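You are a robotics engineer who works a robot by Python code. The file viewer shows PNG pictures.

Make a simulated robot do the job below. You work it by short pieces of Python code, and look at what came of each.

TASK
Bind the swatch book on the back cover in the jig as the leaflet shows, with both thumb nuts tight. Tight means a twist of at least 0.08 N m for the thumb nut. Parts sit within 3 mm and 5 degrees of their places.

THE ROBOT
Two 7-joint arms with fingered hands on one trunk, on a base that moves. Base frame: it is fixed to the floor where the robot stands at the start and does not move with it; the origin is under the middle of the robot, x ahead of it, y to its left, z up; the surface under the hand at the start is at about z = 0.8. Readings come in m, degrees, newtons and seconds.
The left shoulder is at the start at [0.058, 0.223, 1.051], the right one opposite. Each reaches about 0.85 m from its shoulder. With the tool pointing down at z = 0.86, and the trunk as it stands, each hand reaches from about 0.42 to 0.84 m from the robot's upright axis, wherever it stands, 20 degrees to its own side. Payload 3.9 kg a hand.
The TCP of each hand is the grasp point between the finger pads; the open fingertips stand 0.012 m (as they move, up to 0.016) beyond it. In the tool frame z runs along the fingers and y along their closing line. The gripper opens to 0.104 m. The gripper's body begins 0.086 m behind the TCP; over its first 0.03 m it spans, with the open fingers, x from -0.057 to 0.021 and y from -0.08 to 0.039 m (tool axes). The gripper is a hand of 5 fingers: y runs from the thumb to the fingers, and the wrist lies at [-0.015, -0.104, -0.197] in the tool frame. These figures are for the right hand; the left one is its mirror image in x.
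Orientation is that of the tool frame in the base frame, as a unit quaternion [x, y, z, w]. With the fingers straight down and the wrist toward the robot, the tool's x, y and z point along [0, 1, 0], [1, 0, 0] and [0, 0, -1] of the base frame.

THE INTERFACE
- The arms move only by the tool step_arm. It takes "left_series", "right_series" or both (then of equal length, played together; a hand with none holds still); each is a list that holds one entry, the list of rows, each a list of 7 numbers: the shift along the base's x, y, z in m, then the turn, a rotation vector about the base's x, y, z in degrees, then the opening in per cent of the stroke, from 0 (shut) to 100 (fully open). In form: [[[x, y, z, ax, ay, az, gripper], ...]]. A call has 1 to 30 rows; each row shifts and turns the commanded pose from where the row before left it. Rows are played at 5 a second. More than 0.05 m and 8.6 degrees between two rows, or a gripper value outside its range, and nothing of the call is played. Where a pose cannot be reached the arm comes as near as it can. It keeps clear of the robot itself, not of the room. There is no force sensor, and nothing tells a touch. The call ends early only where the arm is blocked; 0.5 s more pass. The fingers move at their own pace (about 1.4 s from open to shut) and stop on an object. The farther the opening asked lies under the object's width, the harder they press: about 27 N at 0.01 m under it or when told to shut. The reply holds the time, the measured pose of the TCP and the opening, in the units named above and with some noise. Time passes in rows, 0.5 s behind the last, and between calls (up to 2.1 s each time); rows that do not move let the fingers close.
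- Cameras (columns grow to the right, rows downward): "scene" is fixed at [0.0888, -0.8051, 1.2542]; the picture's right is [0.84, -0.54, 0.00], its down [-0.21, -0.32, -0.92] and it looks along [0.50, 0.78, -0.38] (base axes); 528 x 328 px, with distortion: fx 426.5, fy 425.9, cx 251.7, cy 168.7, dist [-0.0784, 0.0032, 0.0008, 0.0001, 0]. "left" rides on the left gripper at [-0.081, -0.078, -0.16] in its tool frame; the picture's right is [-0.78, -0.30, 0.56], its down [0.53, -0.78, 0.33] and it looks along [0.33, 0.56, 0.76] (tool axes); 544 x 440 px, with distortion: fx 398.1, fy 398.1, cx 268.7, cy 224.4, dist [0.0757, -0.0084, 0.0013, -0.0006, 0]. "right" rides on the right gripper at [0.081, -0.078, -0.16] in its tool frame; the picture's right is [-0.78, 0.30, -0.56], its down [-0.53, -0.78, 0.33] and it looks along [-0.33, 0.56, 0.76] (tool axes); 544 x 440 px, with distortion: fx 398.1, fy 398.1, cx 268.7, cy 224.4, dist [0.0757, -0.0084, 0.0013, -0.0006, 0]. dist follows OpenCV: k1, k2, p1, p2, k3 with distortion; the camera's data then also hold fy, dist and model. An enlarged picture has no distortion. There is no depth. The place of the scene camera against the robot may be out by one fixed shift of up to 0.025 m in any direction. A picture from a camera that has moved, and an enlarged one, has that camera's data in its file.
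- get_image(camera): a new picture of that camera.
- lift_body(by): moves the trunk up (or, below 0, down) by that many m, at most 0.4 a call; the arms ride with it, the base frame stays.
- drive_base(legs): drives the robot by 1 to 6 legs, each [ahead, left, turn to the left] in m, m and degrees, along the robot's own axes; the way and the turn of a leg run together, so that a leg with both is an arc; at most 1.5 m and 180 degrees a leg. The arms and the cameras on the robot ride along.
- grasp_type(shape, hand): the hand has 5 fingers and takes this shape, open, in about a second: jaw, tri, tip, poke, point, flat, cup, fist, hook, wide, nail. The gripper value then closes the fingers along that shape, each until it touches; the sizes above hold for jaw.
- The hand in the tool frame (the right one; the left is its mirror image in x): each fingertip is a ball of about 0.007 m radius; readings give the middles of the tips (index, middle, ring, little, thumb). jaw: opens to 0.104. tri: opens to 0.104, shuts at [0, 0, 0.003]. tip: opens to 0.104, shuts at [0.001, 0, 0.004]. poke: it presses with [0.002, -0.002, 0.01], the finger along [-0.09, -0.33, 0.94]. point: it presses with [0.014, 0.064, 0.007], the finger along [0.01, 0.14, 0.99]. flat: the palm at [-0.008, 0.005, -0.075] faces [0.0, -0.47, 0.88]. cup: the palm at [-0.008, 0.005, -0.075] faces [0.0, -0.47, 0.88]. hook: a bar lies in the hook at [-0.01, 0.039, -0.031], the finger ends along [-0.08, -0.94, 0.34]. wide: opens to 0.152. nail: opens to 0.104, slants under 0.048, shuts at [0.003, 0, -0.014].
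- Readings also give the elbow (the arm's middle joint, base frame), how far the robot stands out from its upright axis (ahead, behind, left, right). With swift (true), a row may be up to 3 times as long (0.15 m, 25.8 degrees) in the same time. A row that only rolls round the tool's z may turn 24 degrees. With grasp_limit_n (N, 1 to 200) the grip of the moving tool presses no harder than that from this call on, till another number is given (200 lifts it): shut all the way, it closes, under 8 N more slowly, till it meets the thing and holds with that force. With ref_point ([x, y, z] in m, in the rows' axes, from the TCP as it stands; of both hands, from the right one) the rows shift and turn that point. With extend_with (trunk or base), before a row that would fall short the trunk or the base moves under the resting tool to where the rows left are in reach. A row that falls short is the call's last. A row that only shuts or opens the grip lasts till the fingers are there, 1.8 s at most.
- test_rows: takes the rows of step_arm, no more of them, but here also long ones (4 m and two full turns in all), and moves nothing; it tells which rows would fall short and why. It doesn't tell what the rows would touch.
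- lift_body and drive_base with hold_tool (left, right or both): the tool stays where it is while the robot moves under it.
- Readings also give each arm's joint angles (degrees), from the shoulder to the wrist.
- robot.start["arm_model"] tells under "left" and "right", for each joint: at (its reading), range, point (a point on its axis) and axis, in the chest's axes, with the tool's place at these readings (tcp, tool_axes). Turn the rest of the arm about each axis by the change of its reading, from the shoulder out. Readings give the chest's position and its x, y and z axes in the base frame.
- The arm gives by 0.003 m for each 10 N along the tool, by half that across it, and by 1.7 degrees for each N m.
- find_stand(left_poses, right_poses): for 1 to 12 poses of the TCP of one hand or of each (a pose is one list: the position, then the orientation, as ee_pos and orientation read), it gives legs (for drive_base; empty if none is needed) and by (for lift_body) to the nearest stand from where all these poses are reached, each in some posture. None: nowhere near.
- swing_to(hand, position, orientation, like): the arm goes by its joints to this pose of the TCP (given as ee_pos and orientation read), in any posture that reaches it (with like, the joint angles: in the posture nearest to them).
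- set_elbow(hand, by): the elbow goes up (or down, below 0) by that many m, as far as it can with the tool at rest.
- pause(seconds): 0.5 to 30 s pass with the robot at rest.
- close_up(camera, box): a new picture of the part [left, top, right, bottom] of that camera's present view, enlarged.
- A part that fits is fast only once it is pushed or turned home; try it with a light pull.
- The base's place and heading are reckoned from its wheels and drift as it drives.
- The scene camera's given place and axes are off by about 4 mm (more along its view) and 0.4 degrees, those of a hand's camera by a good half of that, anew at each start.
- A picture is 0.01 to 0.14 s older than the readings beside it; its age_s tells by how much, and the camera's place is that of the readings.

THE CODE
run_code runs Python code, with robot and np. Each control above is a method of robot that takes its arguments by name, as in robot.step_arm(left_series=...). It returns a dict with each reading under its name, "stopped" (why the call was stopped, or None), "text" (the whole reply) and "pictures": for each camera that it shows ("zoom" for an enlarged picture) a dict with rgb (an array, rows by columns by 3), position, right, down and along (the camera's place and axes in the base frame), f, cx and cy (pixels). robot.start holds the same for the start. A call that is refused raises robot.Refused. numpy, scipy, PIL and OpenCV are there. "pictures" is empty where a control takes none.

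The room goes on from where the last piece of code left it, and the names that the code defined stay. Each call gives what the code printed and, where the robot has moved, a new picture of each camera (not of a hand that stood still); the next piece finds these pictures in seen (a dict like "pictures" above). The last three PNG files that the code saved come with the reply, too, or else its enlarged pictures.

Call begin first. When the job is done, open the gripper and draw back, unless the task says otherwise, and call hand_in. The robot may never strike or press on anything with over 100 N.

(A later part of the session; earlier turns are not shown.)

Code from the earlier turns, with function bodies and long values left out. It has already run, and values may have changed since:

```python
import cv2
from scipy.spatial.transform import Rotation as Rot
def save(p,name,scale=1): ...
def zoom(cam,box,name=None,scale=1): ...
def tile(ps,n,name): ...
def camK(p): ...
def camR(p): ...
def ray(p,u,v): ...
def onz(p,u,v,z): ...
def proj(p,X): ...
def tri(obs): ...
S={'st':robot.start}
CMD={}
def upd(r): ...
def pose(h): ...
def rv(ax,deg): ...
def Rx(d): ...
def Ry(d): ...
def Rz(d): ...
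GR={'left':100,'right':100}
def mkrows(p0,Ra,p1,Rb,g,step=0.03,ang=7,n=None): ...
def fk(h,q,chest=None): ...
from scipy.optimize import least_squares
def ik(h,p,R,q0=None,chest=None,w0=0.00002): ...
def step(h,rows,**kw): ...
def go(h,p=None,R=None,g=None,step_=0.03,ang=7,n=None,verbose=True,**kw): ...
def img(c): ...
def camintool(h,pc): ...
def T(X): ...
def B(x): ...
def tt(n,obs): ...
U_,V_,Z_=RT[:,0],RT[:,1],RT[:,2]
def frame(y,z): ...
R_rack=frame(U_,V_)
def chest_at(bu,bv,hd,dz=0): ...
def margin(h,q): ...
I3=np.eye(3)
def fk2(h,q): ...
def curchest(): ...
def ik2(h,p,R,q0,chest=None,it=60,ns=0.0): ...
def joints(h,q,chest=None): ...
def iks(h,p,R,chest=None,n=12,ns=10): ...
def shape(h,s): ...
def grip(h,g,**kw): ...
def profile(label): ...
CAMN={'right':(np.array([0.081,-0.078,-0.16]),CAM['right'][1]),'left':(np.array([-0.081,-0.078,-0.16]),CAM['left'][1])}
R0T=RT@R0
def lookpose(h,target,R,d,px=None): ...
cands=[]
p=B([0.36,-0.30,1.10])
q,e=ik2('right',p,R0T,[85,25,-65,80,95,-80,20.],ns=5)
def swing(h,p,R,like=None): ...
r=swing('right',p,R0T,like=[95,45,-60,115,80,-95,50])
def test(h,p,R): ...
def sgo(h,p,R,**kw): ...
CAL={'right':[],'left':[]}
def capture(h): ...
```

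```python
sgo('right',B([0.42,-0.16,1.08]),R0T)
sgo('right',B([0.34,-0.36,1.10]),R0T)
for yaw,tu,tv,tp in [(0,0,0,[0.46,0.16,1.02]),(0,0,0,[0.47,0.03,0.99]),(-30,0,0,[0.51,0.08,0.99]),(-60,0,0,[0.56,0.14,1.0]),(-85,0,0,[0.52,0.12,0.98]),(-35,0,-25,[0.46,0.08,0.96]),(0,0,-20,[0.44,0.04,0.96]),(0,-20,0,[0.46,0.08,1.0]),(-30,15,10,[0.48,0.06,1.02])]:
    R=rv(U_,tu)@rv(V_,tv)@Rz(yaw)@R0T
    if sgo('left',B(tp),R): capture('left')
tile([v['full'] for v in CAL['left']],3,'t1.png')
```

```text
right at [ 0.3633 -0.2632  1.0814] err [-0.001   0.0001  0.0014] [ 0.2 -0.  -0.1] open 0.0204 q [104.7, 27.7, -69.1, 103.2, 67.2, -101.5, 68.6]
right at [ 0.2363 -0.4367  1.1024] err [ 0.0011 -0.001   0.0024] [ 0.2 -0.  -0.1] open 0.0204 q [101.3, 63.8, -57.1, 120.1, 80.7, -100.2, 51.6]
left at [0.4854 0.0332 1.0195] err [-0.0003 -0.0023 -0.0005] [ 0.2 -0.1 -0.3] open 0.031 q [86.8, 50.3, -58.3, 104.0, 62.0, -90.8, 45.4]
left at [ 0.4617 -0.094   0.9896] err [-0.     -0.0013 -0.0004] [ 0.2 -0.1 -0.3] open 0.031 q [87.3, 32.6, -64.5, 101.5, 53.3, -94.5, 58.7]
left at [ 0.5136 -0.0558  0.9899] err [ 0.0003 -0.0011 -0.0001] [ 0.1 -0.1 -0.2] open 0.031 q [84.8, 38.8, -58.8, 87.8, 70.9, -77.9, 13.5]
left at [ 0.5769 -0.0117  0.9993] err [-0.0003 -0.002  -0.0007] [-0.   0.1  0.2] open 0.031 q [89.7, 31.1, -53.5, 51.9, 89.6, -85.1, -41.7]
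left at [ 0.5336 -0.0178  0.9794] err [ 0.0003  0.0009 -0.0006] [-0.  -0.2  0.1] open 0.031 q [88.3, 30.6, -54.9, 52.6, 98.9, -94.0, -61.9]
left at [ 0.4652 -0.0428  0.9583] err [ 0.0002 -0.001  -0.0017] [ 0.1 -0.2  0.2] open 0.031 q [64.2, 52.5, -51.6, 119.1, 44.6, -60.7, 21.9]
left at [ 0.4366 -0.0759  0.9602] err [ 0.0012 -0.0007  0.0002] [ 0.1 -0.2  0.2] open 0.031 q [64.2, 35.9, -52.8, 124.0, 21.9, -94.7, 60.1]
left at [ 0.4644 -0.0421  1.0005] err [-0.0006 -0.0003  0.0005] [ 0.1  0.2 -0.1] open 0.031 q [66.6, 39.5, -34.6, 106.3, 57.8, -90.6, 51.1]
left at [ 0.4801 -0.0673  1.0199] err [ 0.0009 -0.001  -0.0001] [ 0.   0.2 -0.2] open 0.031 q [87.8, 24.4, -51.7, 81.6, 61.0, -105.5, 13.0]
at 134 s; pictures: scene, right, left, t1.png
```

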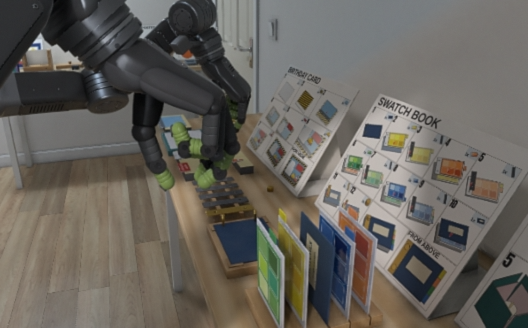

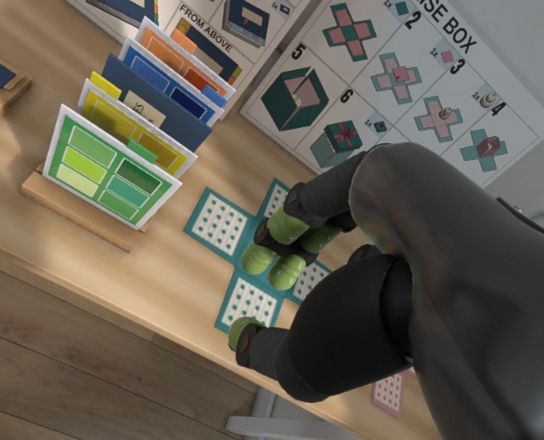

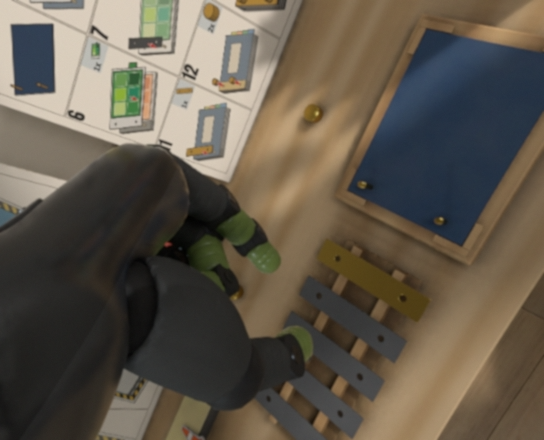

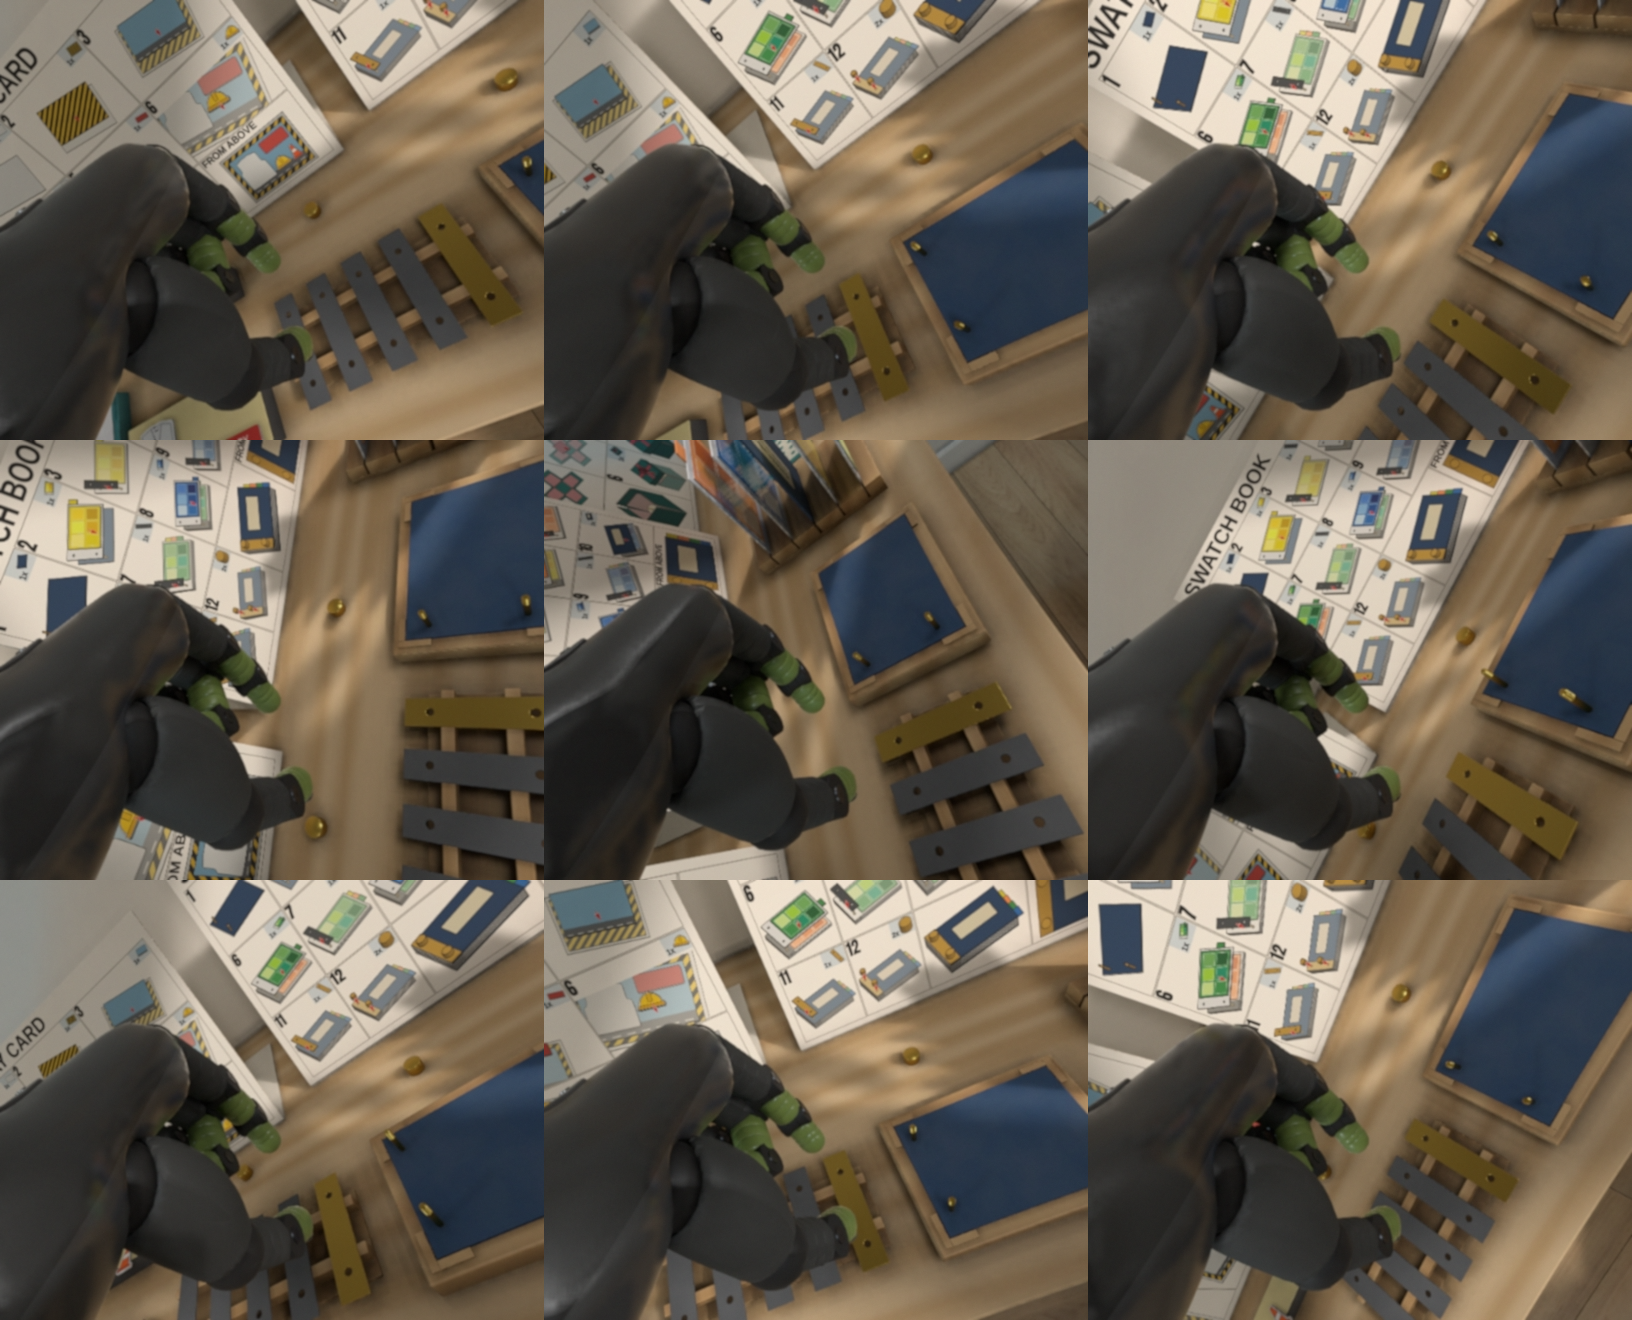

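```python
sift=cv2.SIFT_create(contrastThreshold=0.02,enable_precise_upscale=True)
views=[]
for h in ['right','left']:
    for v in CAL[h]:
        N=[];D=[]
        for z in v['z']:
            k,d=sift.detectAndCompute(cv2.cvtColor(z['rgb'],cv2.COLOR_RGB2GRAY),None)
            if d is None: continue
            xy=np.array([x.pt for x in k]);ok=np.array([x.size<14 for x in k])
            N.append(((xy-[z['cx'],z['cy']])/z['f'])[ok]);D.append(d[ok])
        D=np.vstack(D);D=np.sqrt(D/D.sum(1,keepdims=True))
        views.append(dict(h=h,n=np.vstack(N),d=D.astype(np.float32),c=np.array(v['z'][0]['position']),R=camR(v['z'][0])))
print([len(v['n']) for v in views]);print({k:x for k,x in CAL['right'][0]['z'][0].items() if k!='rgb'})
bf=cv2.BFMatcher()
par={}
def find(a):
    while par.setdefault(a,a)!=a: a=par[a]
    return a
def rays(v,idx):
    w=np.c_[v['n'][idx],np.ones(len(idx))]@v['R'].T;return w/np.linalg.norm(w,axis=1)[:,None]
for i in range(len(views)):
    for j in range(i+1,len(views)):
        a,b=views[i],views[j]
        ms=[m for m,n in bf.knnMatch(a['d'],b['d'],k=2) if m.distance<0.72*n.distance]
        if len(ms)<10: continue
        ia=np.array([m.queryIdx for m in ms]);ib=np.array([m.trainIdx for m in ms])
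        wa,wb=rays(a,ia),rays(b,ib);nn=np.cross(wa,wb);s=np.linalg.norm(nn,axis=1);bl=b['c']-a['c']
        dist=nn@bl/s;ta=(np.cross(bl,wb)*nn).sum(1)/s**2
        ok=(np.abs(dist)<0.006)&(ta>0.24)&(ta<0.8)
        if ok.sum()<10: continue
        Fm,inl=cv2.findFundamentalMat(a['n'][ia[ok]]*800,b['n'][ib[ok]]*800,cv2.FM_RANSAC,1.0,0.999)
        if inl is None: continue
        for x,y in zip(ia[ok][inl[:,0]>0],ib[ok][inl[:,0]>0]): par[find((i,x))]=find((j,y))
tr={}
for a in list(par): tr.setdefault(find(a),[]).append(a)
tracks=[t for t in tr.values() if len(t)>=3 and len({a[0] for a in t})==len(t)]
print(len(tracks),np.bincount([a[0] for t in tracks for a in t]))
oi=np.array([a[0] for t in tracks for a in t]);ot=np.array([k for k,t in enumerate(tracks) for a in t]);on=np.array([views[a[0]]['n'][a[1]] for t in tracks for a in t])
isL=np.array([v['h']=='left' for v in views]);VC=np.array([v['c'] for v in views]);VR=np.array([v['R'] for v in views])
def resid(x,mask=None,pv=None,ret=False):
    dR=Rot.from_rotvec(x.reshape(2,6)[:,3:]).as_matrix()[isL*1];dt=x.reshape(2,6)[:,:3][isL*1]
    C=VC+np.einsum('nij,nj->ni',VR,dt);R=VR@dR
    if pv is not None:
        pv=pv.reshape(-1,6);C=C+pv[:,:3];R=Rot.from_rotvec(pv[:,3:]).as_matrix()@R
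    m=np.ones(len(oi),bool) if mask is None else mask
    w=np.einsum('nij,nj->ni',R[oi],np.c_[on,np.ones(len(on))]);w/=np.linalg.norm(w,axis=1)[:,None]
    M=(I3-w[:,:,None]*w[:,None,:])*m[:,None,None]
    A=np.zeros((len(tracks),3,3));b=np.zeros((len(tracks),3));np.add.at(A,ot,M);np.add.at(b,ot,np.einsum('nij,nj->ni',M,C[oi]))
    X=np.linalg.solve(A+1e-9*I3,b[...,None])[...,0]
    Xc=np.einsum('nji,nj->ni',R[oi],X[ot]-C[oi]);e=(Xc[:,:2]/Xc[:,2:]-on)*800
    if ret: return e,X
    return e[m].ravel()
x=np.zeros(12);e,X=resid(x,ret=True);print('before',np.median(np.linalg.norm(e,axis=1)))
mask=np.ones(len(oi),bool)
for th in [8,3,2]:
    e,X=resid(x,None,ret=True);bad=np.unique(ot[np.linalg.norm(e,axis=1)>th]);mask=~np.isin(ot,bad)
    s=least_squares(resid,x,args=(mask,),loss='soft_l1',x_scale=0.001);x=s.x
    print(mask.sum(),np.sqrt(np.mean(s.fun**2)),(x.reshape(2,6)*[1e3,1e3,1e3,57.3,57.3,57.3]).round(2))
s2=least_squares(lambda y:np.r_[resid(y[:12],mask,y[12:]),(y[12:].reshape(-1,6)/[3e-4,3e-4,3e-4,1e-3,1e-3,1e-3]).ravel()],np.r_[x,np.zeros(6*len(views))],loss='soft_l1',x_scale=0.001)
print(np.sqrt(np.mean(resid(s2.x[:12],mask,s2.x[12:])**2)));print((s2.x.reshape(-1,6)*[1e3,1e3,1e3,57.3,57.3,57.3]).round(2))
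```

```text
[1280, 932, 934, 862, 894, 894, 1091, 1175, 695, 1405, 1140, 1209, 1339, 1399, 1405, 1351, 1345, 998]
{'position': array([ 0.2147, -0.2844,  1.2598]), 'right': array([ 0.0842, -0.829 ,  0.5529]), 'down': array([-0.8892, -0.3129, -0.3338]), 'along': array([ 0.4497, -0.4635, -0.7635]), 'f': 815.4, 'cx': 535.2, 'cy': 450.5, 'age_s': 0.044}
1029 [ 57 208 254 207 126 170 241 278 185 247 384 434 302  64 347 391 415 334]
before 2.2927431097925757
4509 1.0692662468172665 [[-3.01  0.11  3.8  -0.07  0.34 -0.09]
 [ 2.22 -1.85  3.4  -0.39 -0.36  0.01]]
4171 1.0022192484791868 [[-3.75 -0.17  3.76 -0.1   0.41 -0.07]
 [ 2.14 -2.21  3.48 -0.44 -0.36  0.01]]
2115 0.8202165696617912 [[-3.54 -0.45  4.21 -0.14  0.37 -0.16]
 [ 1.87 -2.24  3.95 -0.47 -0.32 -0.04]]
0.22371039310131519
[[-0.18  0.69  3.8   0.03  0.02 -0.05]
 [ 1.29 -0.15  3.34 -0.17 -0.23 -0.09]
 [ 0.06 -0.01  0.08 -0.01 -0.05  0.  ]
 [-0.17 -0.04 -0.15  0.02  0.09 -0.05]
 [-0.33  1.37  0.21 -0.01 -0.01  0.03]
 [ 0.94  0.06  0.04  0.01 -0.07  0.03]
 [ 0.11  0.47 -0.03  0.03 -0.01  0.06]
 [ 0.16 -0.14 -0.03 -0.03  0.01 -0.03]
 [ 0.13 -0.23 -0.06  0.02  0.01 -0.03]
 [-0.07  0.01 -0.16  0.01  0.06  0.02]
 [-0.66  0.08  0.63  0.   -0.01 -0.02]
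 [ 0.21 -0.03 -0.02  0.01 -0.02  0.  ]
 [-0.52 -0.1  -0.04  0.    0.08 -0.02]
 [ 0.21 -0.14  0.08 -0.07 -0.02  0.02]
 [ 0.18 -0.09  0.05 -0.02 -0.02  0.02]
 [ 0.15  0.04  0.    0.01 -0.03  0.04]
 [-0.07  0.33 -0.1   0.08  0.01  0.03]
 [-0.42  0.16  0.45 -0.02 -0.06  0.05]
 [-0.04 -0.21 -0.31  0.01  0.04 -0.08]
 [-0.03 -0.37 -0.2  -0.12  0.06 -0.06]]
at 134 s; pictures: none, as the robot has not moved
```

```python
on0=on.copy()
e,X=resid(s2.x[:12],None,s2.x[12:],ret=True);mask=~np.isin(ot,np.unique(ot[np.linalg.norm(e,axis=1)>1.2]));print(mask.sum())
def res3(y,sig=5e-4,sr=1e-3):
    global on
    k=y[:4].reshape(2,2)[isL[oi]*1]
    on=on0*(1+k[:,:1]+k[:,1:]*(on0**2).sum(1,keepdims=True))
    return np.r_[resid(y[4:16],mask,y[16:])/0.25,(y[16:].reshape(-1,6)/[sig,sig,sig,sr,sr,sr]).ravel()]
s3=least_squares(res3,np.r_[np.zeros(4),s2.x],loss='soft_l1',x_scale=0.001)
print(s3.x[:4],np.sqrt(np.mean(s3.fun[:-108]**2))*0.25);print((s3.x[4:].reshape(-1,6)*[1e3,1e3,1e3,57.3,57.3,57.3]).round(2))
on=on0
cmds=[[0.36,-0.30,1.10],[0.46,-0.14,1.03],[0.47,-0.02,0.99],[0.51,-0.06,0.99],[0.56,-0.10,1.01],[0.46,-0.06,0.96],[0.44,-0.04,0.96],[0.46,-0.08,1.0],[0.48,-0.06,1.02],[0.46,0.16,1.02],[0.47,0.03,0.99],[0.51,0.08,0.99],[0.56,0.14,1.0],[0.52,0.12,0.98],[0.46,0.08,0.96],[0.44,0.04,0.96],[0.46,0.08,1.0],[0.48,0.06,1.02]]
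allv=CAL['right']+CAL['left']
for v,cv_,c,pv in zip(views,allv,cmds,s3.x[16:].reshape(-1,6)):
    h=v['h'];R=v['R']@CAMN[h][1].T;tc=v['c']-R@CAMN[h][0]
    print(h,'camTCP-cmd',((tc-B(c))*1e3).round(1),'read-camTCP',((cv_['pose'][0]-tc)*1e3).round(1),'BA',(pv[:3]*1e3).round(1),np.degrees(Rot.from_matrix(cv_['pose'][1].T@R).as_rotvec()).round(2))
```

```text
4265
[-0.0096 -0.0045 -0.0072 -0.0041] 0.20199854686747237
[[ 1.42  0.74 -0.26  0.06 -0.1  -0.04]
 [ 0.75  0.36  0.21 -0.03 -0.16 -0.04]
 [ 1.87  0.01 -0.13 -0.   -0.03  0.02]
 [-0.83 -0.74 -0.12  0.1   0.06  0.04]
 [-0.51  2.4   0.19 -0.09  0.01 -0.03]
 [ 0.94 -0.07  0.28  0.04 -0.02  0.01]
 [ 0.4   0.77 -0.8   0.05 -0.04  0.07]
 [ 0.1  -0.3   0.09 -0.06  0.   -0.03]
 [ 0.23  0.    0.13  0.01  0.03 -0.06]
 [-0.52  0.11 -0.22  0.04 -0.    0.01]
 [-1.41  0.48  0.9  -0.02 -0.01 -0.06]
 [ 0.92  0.25  0.09 -0.03  0.04 -0.06]
 [-1.19 -0.55 -0.31  0.03  0.01  0.02]
 [ 0.51 -0.64  0.44 -0.02  0.02  0.04]
 [ 0.89 -0.18 -0.07 -0.04 -0.01 -0.01]
 [ 0.19  0.23 -0.05 -0.02 -0.1   0.07]
 [-0.02  0.6  -0.14  0.06 -0.    0.01]
 [-0.89  0.31  1.16 -0.02 -0.02  0.04]
 [-0.24 -0.51 -0.77  0.01 -0.   -0.09]
 [-0.22 -0.83 -0.15 -0.09  0.03 -0.01]]
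right camTCP-cmd [-1.4  0.7 -0.7] read-camTCP [ 1.6 -0.8 -0.2] BA [ 1.9  0.  -0.1] [0.17 0.17 0.05]
right camTCP-cmd [-0.8  1.4 -0.4] read-camTCP [-1.   0.1 -0. ] BA [-0.8 -0.7 -0.1] [0.05 0.06 0.11]
right camTCP-cmd [ 0.4 -0.4 -1.4] read-camTCP [1.3 2.6 0.9] BA [-0.5  2.4  0.2] [0.06 0.09 0.15]
right camTCP-cmd [-1.9  1.2 -1.5] read-camTCP [2.9 0.9 2.2] BA [ 0.9 -0.1  0.3] [-0.05 -0.03  0.21]
right camTCP-cmd [-1.  -2.3  0.3] read-camTCP [0.2 3.1 0.3] BA [ 0.4  0.8 -0.8] [ 0.09 -0.02  0.1 ]
right camTCP-cmd [ 0.9  0.7 -0.1] read-camTCP [-0.1  0.8 -0.2] BA [ 0.1 -0.3  0.1] [ 0.04 -0.09  0.2 ]
right camTCP-cmd [-0.7  0.9 -0.9] read-camTCP [-0.  -1.3  0.8] BA [0.2 0.  0.1] [-0.11 -0.14  0.11]
right camTCP-cmd [ 0.5  0.5 -1.1] read-camTCP [0.1 0.5 0.5] BA [-0.5  0.1 -0.2] [0.06 0.05 0.04]
right camTCP-cmd [ 0.7 -1.3 -1.3] read-camTCP [-1.   0.7  1.6] BA [-1.4  0.5  0.9] [-0.02  0.05  0.05]
left camTCP-cmd [ 1.2 -1.3  0.2] read-camTCP [-0.5 -1.3 -0.2] BA [0.9 0.3 0.1] [-0.02  0.07  0.07]
left camTCP-cmd [2.5 1.7 0.7] read-camTCP [-2.1 -2.8 -1.2] BA [-1.2 -0.6 -0.3] [-0.03  0.14  0.08]
left camTCP-cmd [ 1.7  0.9 -0.3] read-camTCP [-1.7 -1.9  0.3] BA [ 0.5 -0.6  0.4] [-0.15  0.19  0.21]
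left camTCP-cmd [ 1.9 -0.4  0.3] read-camTCP [-1.1 -0.2 -0.8] BA [ 0.9 -0.2 -0.1] [-0.12  0.18  0.22]
left camTCP-cmd [1.5 0.5 0.5] read-camTCP [-1.4 -0.  -1.1] BA [ 0.2  0.2 -0.1] [0.02 0.12 0.06]
left camTCP-cmd [ 2.1 -0.6  1.2] read-camTCP [-1.5 -0.3 -2.6] BA [-0.   0.6 -0.1] [-0.2   0.11  0.07]
left camTCP-cmd [2.5 0.6 0.1] read-camTCP [-1.1 -1.1  0.1] BA [-0.9  0.3  1.2] [0.08 0.19 0.09]
left camTCP-cmd [0.4 2.1 0.4] read-camTCP [-1.  -1.7  0. ] BA [-0.2 -0.5 -0.8] [-0.16  0.16 -0.03]
left camTCP-cmd [2.6 2.1 1.6] read-camTCP [-1.6 -3.2 -1.8] BA [-0.2 -0.8 -0.1] [-0.1   0.35  0.06]
at 134 s; pictures: none, as the robot has not moved
```

```python
# better nominal mount rotation from the data
for h in ['right','left']:
    Ms=[cv_['pose'][1].T@v['R'] for v,cv_ in zip(views,allv) if v['h']==h]
    U,_,Vt=np.linalg.svd(sum(Ms));CAMN[h]=(CAMN[h][0],U@Vt)
    print(h,np.mean([(v['R']@CAMN[h][1].T).T@(v['c']-cv_['pose'][0]) for v,cv_ in zip(views,allv) if v['h']==h],0),CAMN[h][1].T)
VC0=VC.copy()
VCn=[]
for v,cv_,c in zip(views,allv,cmds):
    h=v['h'];R=v['R']@CAMN[h][1].T;off=R@CAMN[h][0]
    VCn.append(0.25*v['c']+0.25*(cv_['pose'][0]+off)+0.5*(B(c)+off))
VC=np.array(VCn)
def fit(free):
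    def f(y):
        k=np.zeros(4);k[free]=y[:len(free)];return res3(np.r_[k,y[len(free):]],4e-4,1e-3)
    s=least_squares(f,np.r_[np.zeros(len(free)),s2.x],loss='soft_l1',x_scale=0.001)
    n=len(free);pv=s.x[n+12:].reshape(-1,6)
    print(free,'cost',round(s.cost,1),s.x[:n],'rms',np.sqrt(np.mean(s.fun[:-108]**2))*0.25,'pv rms',(pv.std(0)*[1e3,1e3,1e3,57.3,57.3,57.3]).round(2));print((s.x[n:n+12].reshape(-1,6)*[1e3,1e3,1e3,57.3,57.3,57.3]).round(2))
    return s
sA=fit([]);sB=fit([0,2]);sC=fit([0,1,2,3]);on=on0
```

```text
right [ 0.0805 -0.0784 -0.1595] [[-0.7764  0.2959 -0.5565]
 [-0.5345 -0.7771  0.3324]
 [-0.3341  0.5555  0.7614]]
left [-0.0793 -0.0781 -0.1603] [[-0.7767 -0.2955  0.5563]
 [ 0.5342 -0.7771  0.3329]
 [ 0.3339  0.5557  0.7614]]
[] cost 1965.5 [] rms 0.20463528161344896 pv rms [0.39 0.5  0.3  0.05 0.03 0.03]
[[ 0.03  1.47  3.77  0.01 -0.05 -0.03]
 [ 0.7   0.79  3.46 -0.11 -0.21 -0.05]]
[0, 2] cost 1963.9 [-0.0015 -0.0007] rms 0.20455288719799306 pv rms [0.39 0.49 0.29 0.04 0.03 0.03]
[[ 0.04  1.56  3.08  0.03 -0.04 -0.03]
 [ 0.67  0.78  3.03 -0.1  -0.21 -0.05]]
[0, 1, 2, 3] cost 1932.7 [-0.0094 -0.0043 -0.0071 -0.0041] rms 0.2021400226628053 pv rms [0.42 0.5  0.29 0.05 0.03 0.04]
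[[ 0.5   1.66 -0.26  0.07 -0.09 -0.02]
 [ 0.28  1.04  0.33 -0.02 -0.17 -0.03]]
at 134 s; pictures: none, as the robot has not moved
```

```python
on=on0
xA=sA.x[:12].reshape(2,6);pvA=sA.x[12:].reshape(-1,6)
DC={'right':(xA[0,:3],Rot.from_rotvec(xA[0,3:]).as_matrix()),'left':(xA[1,:3],Rot.from_rotvec(xA[1,3:]).as_matrix())}
eA,XA=resid(sA.x[:12],mask,sA.x[12:],ret=True)
good=np.unique(ot[mask])
LM_X=np.array([XA[k] for k in good for a in tracks[k]]);LM_D=np.array([views[a[0]]['d'][a[1]] for k in good for a in tracks[k]]);LM_I=np.array([k for k in good for a in tracks[k]])
def setcam(p,c,R):
    q=dict(p);q['position']=np.array(c);q['right'],q['down'],q['along']=R[:,0],R[:,1],R[:,2];return q
for i,(v,cv_) in enumerate(zip(views,allv)):
    dt,dR=DC[v['h']];c=VC[i]+VR[i]@dt+pvA[i,:3];R=Rot.from_rotvec(pvA[i,3:]).as_matrix()@VR[i]@dR
    cv_['cz']=[setcam(z,c,R) for z in cv_['z']];cv_['cf']=setcam(cv_['full'],c,R)
def warp(ps,O,ex,ey,xr,yr,res):
    # image x along ex, image y along ey (base frame), ranges in m
    xs=np.arange(xr[0],xr[1],res);ys=np.arange(yr[0],yr[1],res);xx,yy=np.meshgrid(xs,ys)
    X=O+xx.reshape(-1,1)*ex+yy.reshape(-1,1)*ey
    out=np.zeros((*xx.shape,3),np.uint8)
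    for p in (ps if isinstance(ps,list) else [ps]):
        Xc=(X-p['position'])@camR(p);n=Xc[:,:2]/Xc[:,2:]
        d=p.get('dist')
        if d is not None:
            r2=(n**2).sum(1,keepdims=True);n=n*(1+d[0]*r2+d[1]*r2**2)+np.c_[2*d[2]*n[:,0]*n[:,1]+d[3]*(r2[:,0]+2*n[:,0]**2),d[2]*(r2[:,0]+2*n[:,1]**2)+2*d[3]*n[:,0]*n[:,1]]
        uv=(n*[p['f'],p.get('fy',p['f'])]+[p['cx'],p['cy']]).reshape(*xx.shape,2).astype(np.float32)
        hh,ww=p['rgb'].shape[:2];ok=(uv[...,0]>=0)&(uv[...,0]<=ww-1)&(uv[...,1]>=0)&(uv[...,1]<=hh-1)&(Xc[:,2].reshape(xx.shape)>0)
        im=cv2.remap(p['rgb'],uv[...,0],uv[...,1],cv2.INTER_CUBIC);out[ok]=im[ok]
    return out
def ortho(ps,uc,vc,z,hu,hv,res=1e-4,grid=0.005,gain=1.4,label=None,circ=()):
    im=warp(ps,B([uc,vc,z]),-V_,-U_,(-hv,hv),(-hu,hu),res);im=np.clip(im*gain,0,255).astype(np.uint8)
    ov=im.copy()
    if grid:
        for k in range(int(np.ceil((vc-hv)/grid)),int((vc+hv)/grid)+1):
            x=int(round((vc+hv-k*grid)/res));cv2.line(ov,(x,0),(x,im.shape[0]),(255,255,255),1)
            if k%2==0: cv2.putText(im,f'{k*grid*1e3:.0f}',(x+2,12),0,0.4,(255,255,0),1);cv2.putText(ov,f'{k*grid*1e3:.0f}',(x+2,12),0,0.4,(255,255,0),1)
        for k in range(int(np.ceil((uc-hu)/grid)),int((uc+hu)/grid)+1):
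            y=int(round((uc+hu-k*grid)/res));cv2.line(ov,(0,y),(im.shape[1],y),(255,255,255),1)
            if k%2==0: cv2.putText(im,f'{k*grid*1e3:.0f}',(2,y-2),0,0.4,(255,255,0),1);cv2.putText(ov,f'{k*grid*1e3:.0f}',(2,y-2),0,0.4,(255,255,0),1)
    im=cv2.addWeighted(im,0.7,ov,0.3,0)
    for (u,v,r) in circ: cv2.circle(im,(int(round((vc+hv-v)/res*16)),int(round((uc+hu-u)/res*16))),int(r/res*16),(255,0,0),1,cv2.LINE_AA,4)
    if label: cv2.putText(im,label,(30,im.shape[0]-6),0,0.5,(0,255,255),1)
    return im
ims=[ortho(allv[i]['cz'],0.5,0.005,0.828,0.065,0.025,res=2e-4,label=str(i)) for i in [2,6,7,8,11,13,14,17]]
tile(ims,4,'t1.png')
```

```text
at 134 s; pictures: t1.png
```

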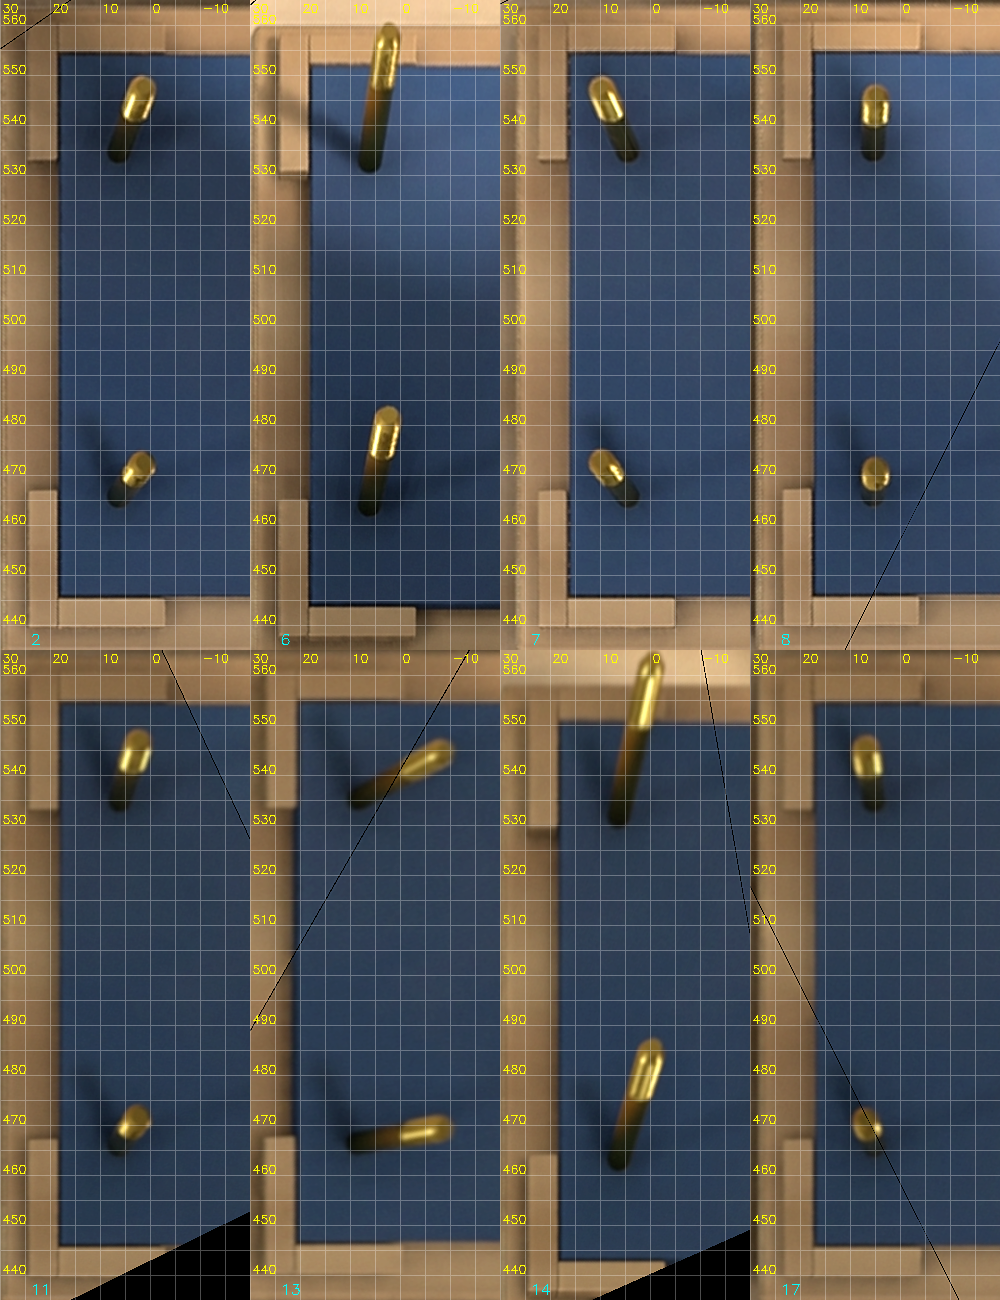

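```python
def trio(obs):
    # obs: (camera position, point on ray in table coords)
    A=np.zeros((3,3));b=np.zeros(3);rs=[]
    for c,x in obs:
        o=T(c);w=np.array(x)-o;w/=np.linalg.norm(w);M=I3-np.outer(w,w);A+=M;b+=M@o;rs.append((o,M))
    X=np.linalg.solve(A,b);return X,[round(float(np.linalg.norm(M@(X-o)))*1e3,2) for o,M in rs]
ids=[2,6,7,8,11,13,14,17]
def fromtile(k,x,y): 
    return (allv[ids[k]]['cf']['position'],[0.565-(y-650*(k//4))*2e-4,0.030-(x-250*(k%4))*2e-4,0.828])
print('corner near',trio([fromtile(*a) for a in [(0,59,596),(1,309,606),(2,569,596),(3,813,595),(4,59,1246),(5,294,1244),(6,558,1260),(7,813,1246)]]))
print('corner far',trio([fromtile(*a) for a in [(0,59,53),(1,309,64),(2,569,53),(3,813,52),(4,60,702),(5,297,702),(6,560,719),(7,814,702)]]))
print('tip near',trio([fromtile(*a) for a in [(0,142,464),(1,388,418),(2,601,461),(3,875,469),(4,137,1117),(5,440,1128),(6,650,1051),(7,867,1119)]]))
print('tip far',trio([fromtile(*a) for a in [(0,143,88),(1,389,36),(2,601,88),(3,876,96),(4,138,741),(5,441,750),(6,652,664),(7,867,747)]]))
print('base near',trio([fromtile(*a) for a in [(0,119,494),(1,370,504),(2,627,494),(3,873,493),(4,119,1144),(5,358,1142),(6,618,1158),(7,872,1144)]]))
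print('base far',trio([fromtile(*a) for a in [(0,119,150),(1,370,161),(2,627,150),(3,873,149),(4,119,799),(5,358,798),(6,619,815),(7,873,800)]]))
ims=[ortho(allv[i]['cz'],0.5,0.165,0.819,0.065,0.11,res=3e-4,grid=0.01,label=str(i)) for i in [4,9,13,17]]
tile(ims,2,'t1.png')
```

```text
corner near (array([0.4467, 0.0176, 0.8222]), [0.21, 0.16, 0.25, 0.15, 0.11, 0.38, 0.23, 0.34])
corner far (array([0.5569, 0.0175, 0.8229]), [0.1, 0.3, 0.2, 0.08, 0.12, 0.31, 0.39, 0.17])
tip near (array([0.4671, 0.0055, 0.8493]), [0.17, 0.19, 0.17, 0.04, 0.16, 0.25, 0.14, 0.14])
tip far (array([0.5372, 0.0054, 0.8493]), [0.1, 0.1, 0.2, 0.08, 0.16, 0.25, 0.33, 0.19])
base near (array([0.4672, 0.0055, 0.8231]), [0.16, 0.12, 0.19, 0.19, 0.09, 0.07, 0.23, 0.42])
base far (array([0.537 , 0.0054, 0.8232]), [0.11, 0.07, 0.1, 0.13, 0.2, 0.11, 0.31, 0.32])
at 134 s; pictures: t1.png
```

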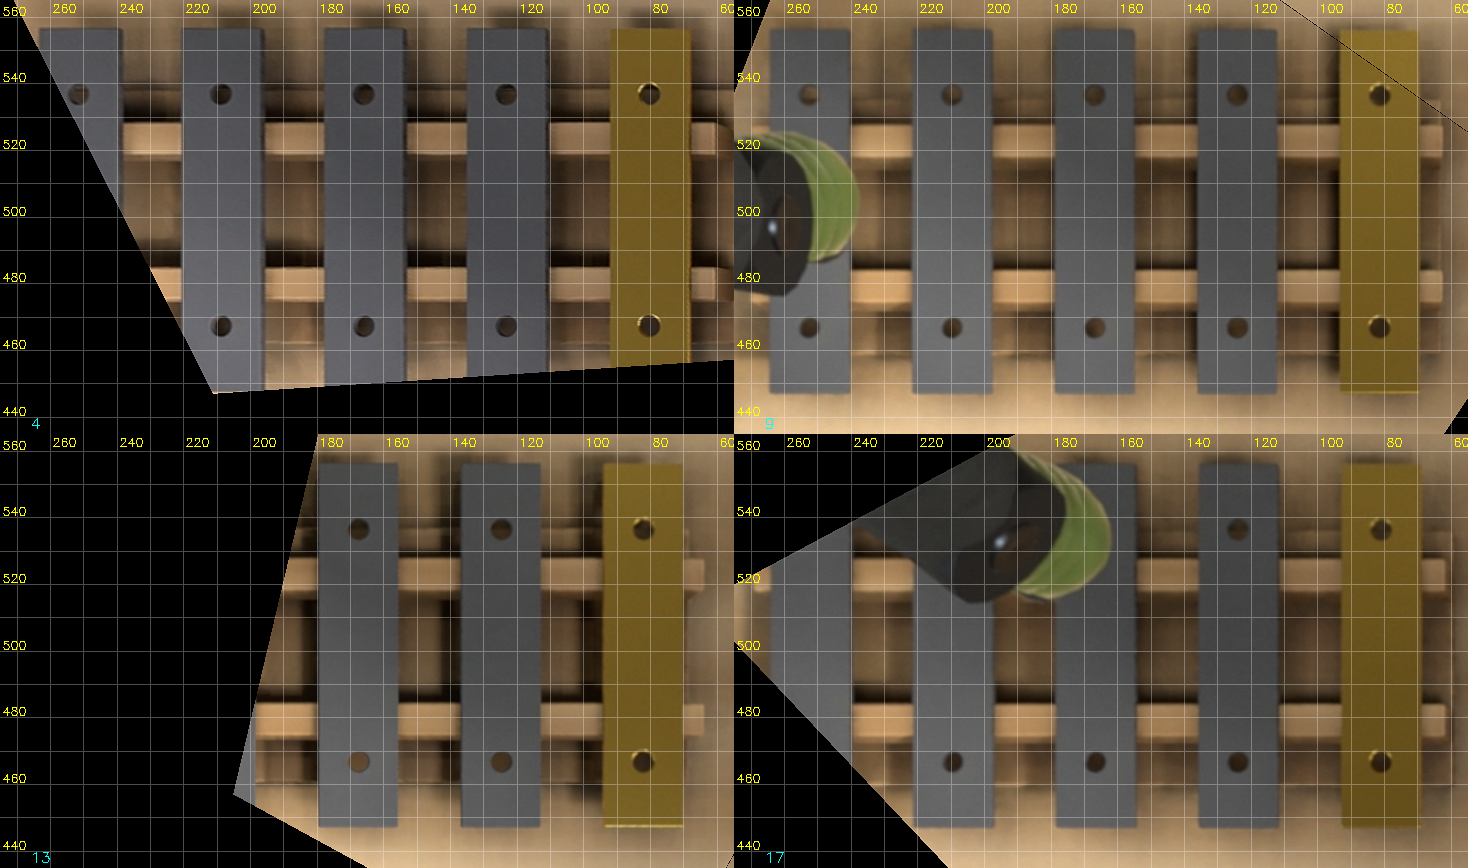

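```python
POST=np.array([[0.4671,0.0055],[0.5371,0.0055]]);ZC=0.8228;ZT=0.8505
def cor(p,h):
    if h=='scene': return setcam(p,np.array(p['position'])+SC[0],SC[1]@camR(p))
    R=camR(p);off=R@CAMN[h][1].T@CAMN[h][0];c=np.array(p['position']);rd=pose(h)[0]+off
    if h in CMD and np.linalg.norm(CMD[h][0]+off-(c+rd)/2)<0.0035: c=0.25*c+0.25*rd+0.5*(CMD[h][0]+off)
    else: c=(c+rd)/2
    return setcam(p,c+R@DC[h][0],R@DC[h][1])
SC=(np.zeros(3),I3)
def cimg(h): return cor(img(h),h)
def czoom(h,box): return cor(zoom(h,box),h)
def zat(h,X,half=45,full=None):
    p=full or cimg(h);c=proj(p,X)[0];hh,ww=p['rgb'].shape[:2];hy=half*hh/ww
    x=np.clip(c[0],half,ww-half);y=np.clip(c[1],hy,hh-hy)
    return czoom(h,[x-half,y-hy,x+half,y+hy])
A_=10
Rg=R_rack@Ry(-A_)
print(T(Rg.T))
sgo('left',B([0.40,0.12,1.08]),R0T)
sgo('right',B([0.46,-0.43,1.07]),rv(U_,35)@R0T)
sgo('right',B([0.49,-0.41,1.02]),Rg)
sgo('right',B([0.503,-0.375,0.945]),Rg,g=16)
print(T(S['st']['right_elbow']))
```

```text
[[ 0.      0.1736  0.9848]
 [ 1.     -0.      0.    ]
 [ 0.      0.9848 -0.1736]]
left at [0.4188 0.0115 1.0796] err [ 0.0014 -0.0009 -0.0004] [-0.1  0.2  0. ] open 0.031 q [95.0, 48.0, -56.0, 112.5, 68.9, -102.6, 55.0]
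right at [ 0.3331 -0.5348  1.0711] err [ 0.0001 -0.0004  0.0011] [-0.1  0.  -0.1] open 0.0204 q [84.2, 67.9, -52.9, 86.7, 100.7, -70.0, 28.8]
right at [ 0.3691 -0.5219  1.0198] err [ 0.0019  0.001  -0.0002] [ 0.1 -0.2  0.2] open 0.0204 q [56.0, 62.6, -41.3, 73.2, 145.2, -52.7, 7.9]
right at [ 0.3889 -0.4918  0.9452] err [0.0001 0.0006 0.0002] [-0.  -0.2  0.2] open 0.0159 q [47.8, 54.5, -37.2, 70.7, 141.3, -50.0, 1.7]
[ 0.0925 -0.5698  0.9688]
at 141 s; pictures: scene, right, left
```

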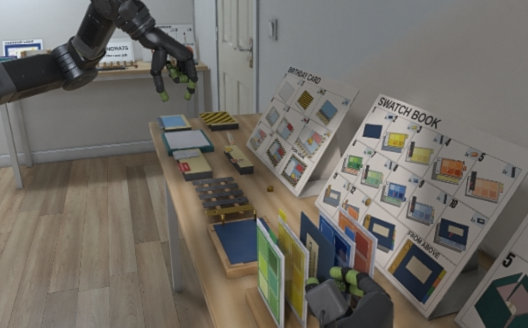

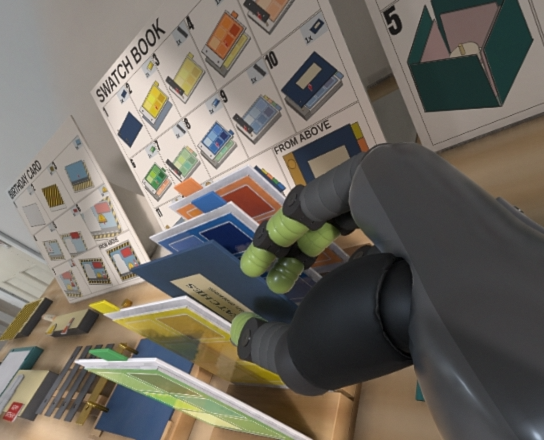

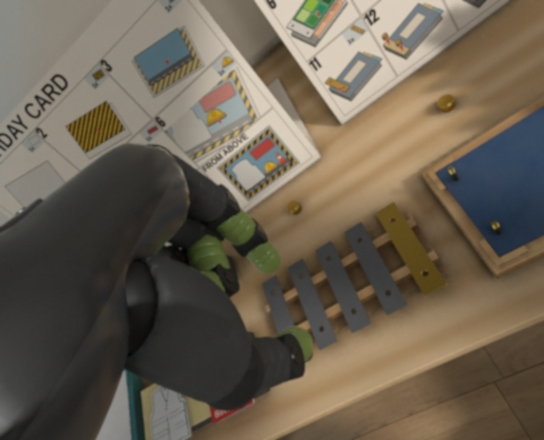

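```python
Pr=cimg('right')
zr=[czoom('right',[100,190,300,352]),czoom('right',[60,270,260,432])]
v0=allv[0]
ims=[ortho(zr,0.54,-0.31,0.9535,0.085,0.03,res=2e-4,label='now'),ortho(v0['cz'],0.54,-0.31,0.9535,0.085,0.03,res=2e-4,label='v0'),ortho([allv[13]['cf']],0.54,-0.23,0.9535,0.085,0.03,res=2e-4,label='v13')]
tile(ims,3,'t1.png');tile(zr,2,'t2.png')
```

```text
at 141 s; pictures: t1.png, t2.png
```

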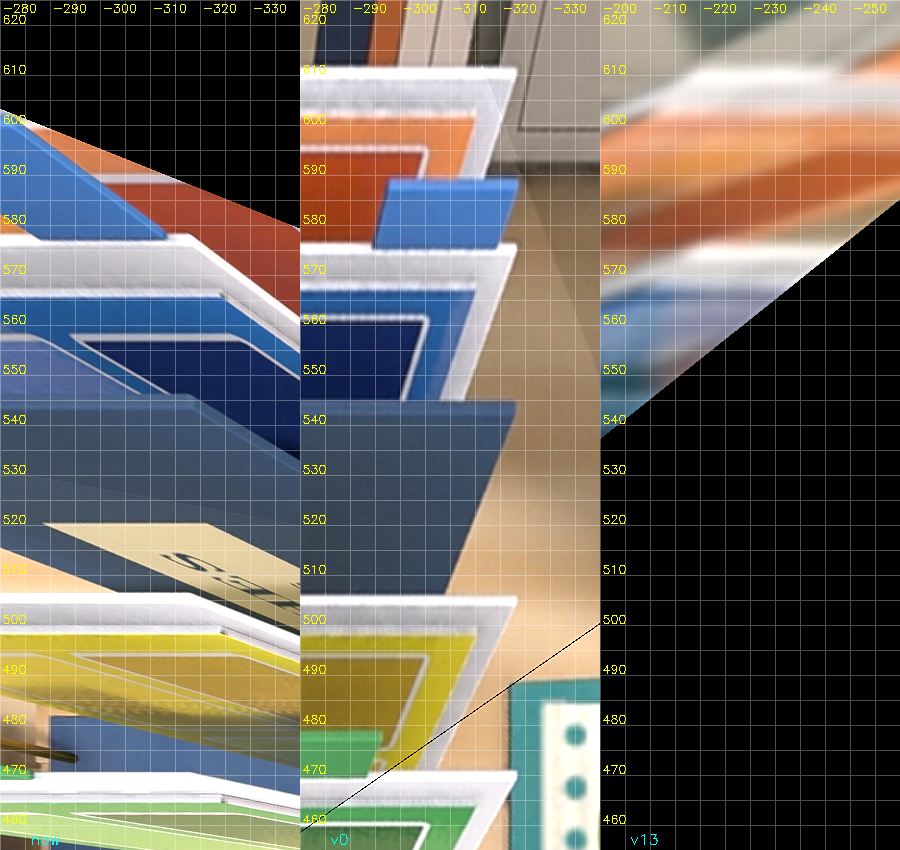

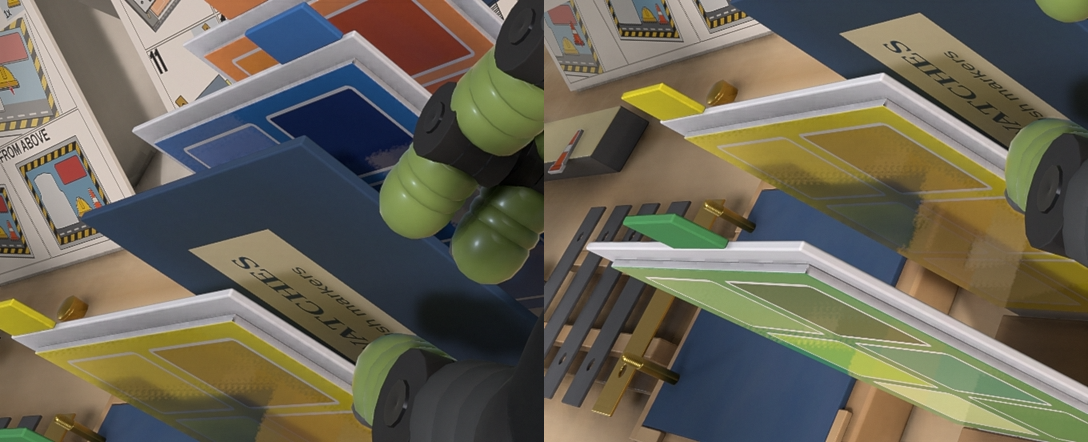

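```python
SH={}
for n,a,b in [('green',(190,772),(517,771)),('yellow',(190,593),(517,596)),('cover',(191,394),(517,401)),('blue',(189,234),(517,243))]:
    X,e=trio([(Pr['position'],[0.625-a[1]*2e-4,-0.28-a[0]*2e-4,0.9535]),(v0['cf']['position'],[0.625-b[1]*2e-4,-0.28-(b[0]-300)*2e-4,0.9535])]);print(n,X,e);SH[n]=X
SH['orange']=T(onz(v0['cf'],*proj(v0['cf'],B([0.625-67*2e-4,-0.28-217*2e-4,0.9535]))[0],SH['blue'][2]));print(SH['orange'])
Y=SH['yellow']
sgo('right',B([Y[0]-0.0045,Y[1]-0.016,Y[2]-0.019+0.004]),Rg,g=14,step_=0.012)
print(S['st']['right_fingertips'])
def tips(h):
    p,R=pose(h);return T(p+np.array(S['st'][h+'_fingertips'])@R.T)
print(tips('right'))
a=czoom('right',[180,200,380,362]);b=zoom('scene',[250,200,380,300])
tile([a,b],2,'t1.png')
```

```text
green [ 0.4695 -0.3227  0.9557] [0.07, 0.07]
yellow [ 0.5044 -0.3227  0.9557] [0.15, 0.15]
cover [ 0.5433 -0.3228  0.9556] [0.21, 0.21]
blue [ 0.5743 -0.3227  0.9558] [0.12, 0.12]
[ 0.6091 -0.3226  0.9558]
right at [ 0.3958 -0.4556  0.942 ] err [0.0006 0.0009 0.0013] [-0.  -0.2  0.2] open 0.014 q [46.1, 53.8, -38.1, 76.8, 139.0, -44.0, 4.3]
[[0.0085, 0.0149, 0.0044], [-0.009, 0.0149, 0.0042], [-0.0247, -0.0064, -0.0559], [-0.0363, -0.0079, -0.0619], [-0.0003, -0.0157, 0.0027]]
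[[ 0.5151 -0.3318  0.9497]
 [ 0.5152 -0.335   0.9325]
 [ 0.4941 -0.397   0.9273]
 [ 0.4926 -0.4049  0.917 ]
 [ 0.4845 -0.3351  0.9412]]
at 143 s; pictures: scene, right, t1.png
```

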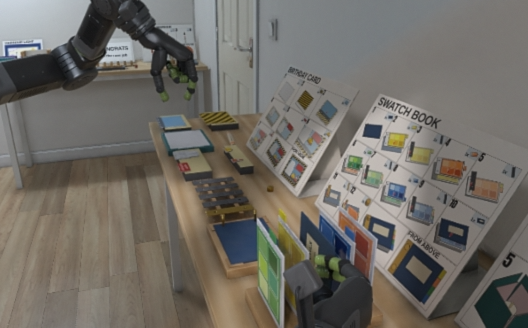

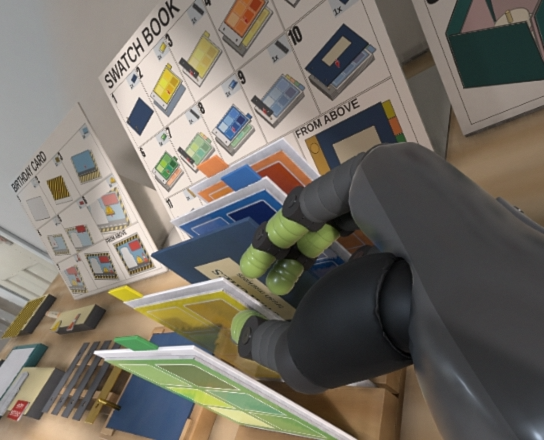

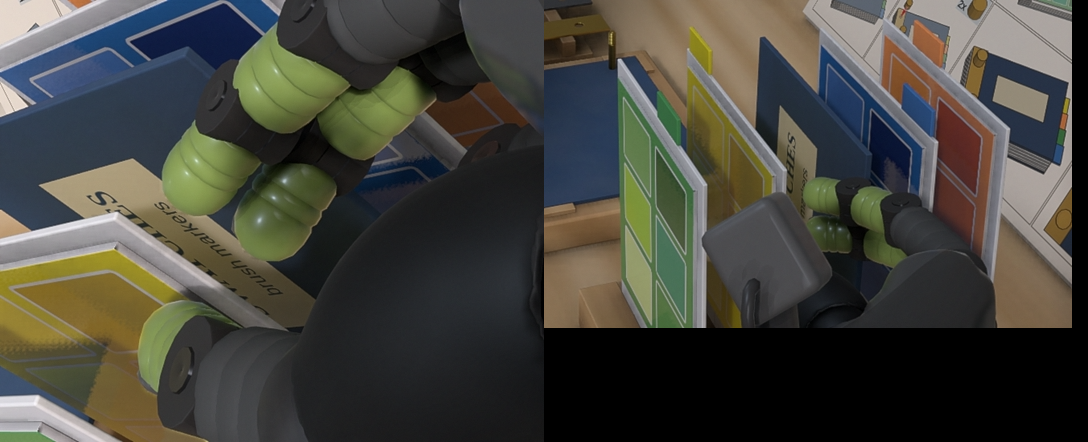

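```python
go('right',B([Y[0]-0.003,Y[1]-0.016,Y[2]-0.019+0.004]),Rg,g=11)
go('right',B([Y[0]-0.003,Y[1]+0.009,Y[2]-0.019]),Rg,step_=0.006)
print(tips('right'))
a=czoom('right',[180,200,380,362]);b=zoom('scene',[250,200,380,300])
go('right',B([Y[0]-0.002,Y[1]+0.009,Y[2]-0.019]),Rg)
r=grip('right',0,grasp_limit_n=20);upd(robot.pause(seconds=0.5));print(r['right_opening'],tips('right'))
c=czoom('right',[180,200,380,362]);d=zoom('scene',[250,200,380,300])
tile([a,b,c,d],2,'t1.png')
```

```text
right at [ 0.3964 -0.456   0.9422] err [-0.0002  0.0009  0.0015] [ 0.  -0.3  0.1] open 0.0132 q [46.4, 53.6, -38.2, 76.6, 138.8, -44.1, 4.4]
right at [ 0.4033 -0.4323  0.9379] err [0.0002 0.0005 0.0012] [-0.  -0.2  0.2] open 0.0107 q [46.2, 52.4, -39.4, 79.4, 136.7, -40.4, 6.2]
[[ 0.514  -0.3072  0.9456]
 [ 0.514  -0.3106  0.9287]
 [ 0.4952 -0.372   0.9231]
 [ 0.494  -0.3811  0.9121]
 [ 0.4869 -0.311   0.9374]]
right at [ 0.4045 -0.4315  0.9366] err [ 0.0004  0.0015 -0.0001] [-0.  -0.2  0.2] open 0.0107 q [46.4, 52.1, -39.4, 79.0, 136.7, -40.6, 6.1]
0.0 [[ 0.5075 -0.3062  0.9445]
 [ 0.5097 -0.3092  0.9297]
 [ 0.4955 -0.3762  0.9225]
 [ 0.4958 -0.3834  0.9118]
 [ 0.4956 -0.309   0.9364]]
at 147 s; pictures: scene, right, t1.png
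```

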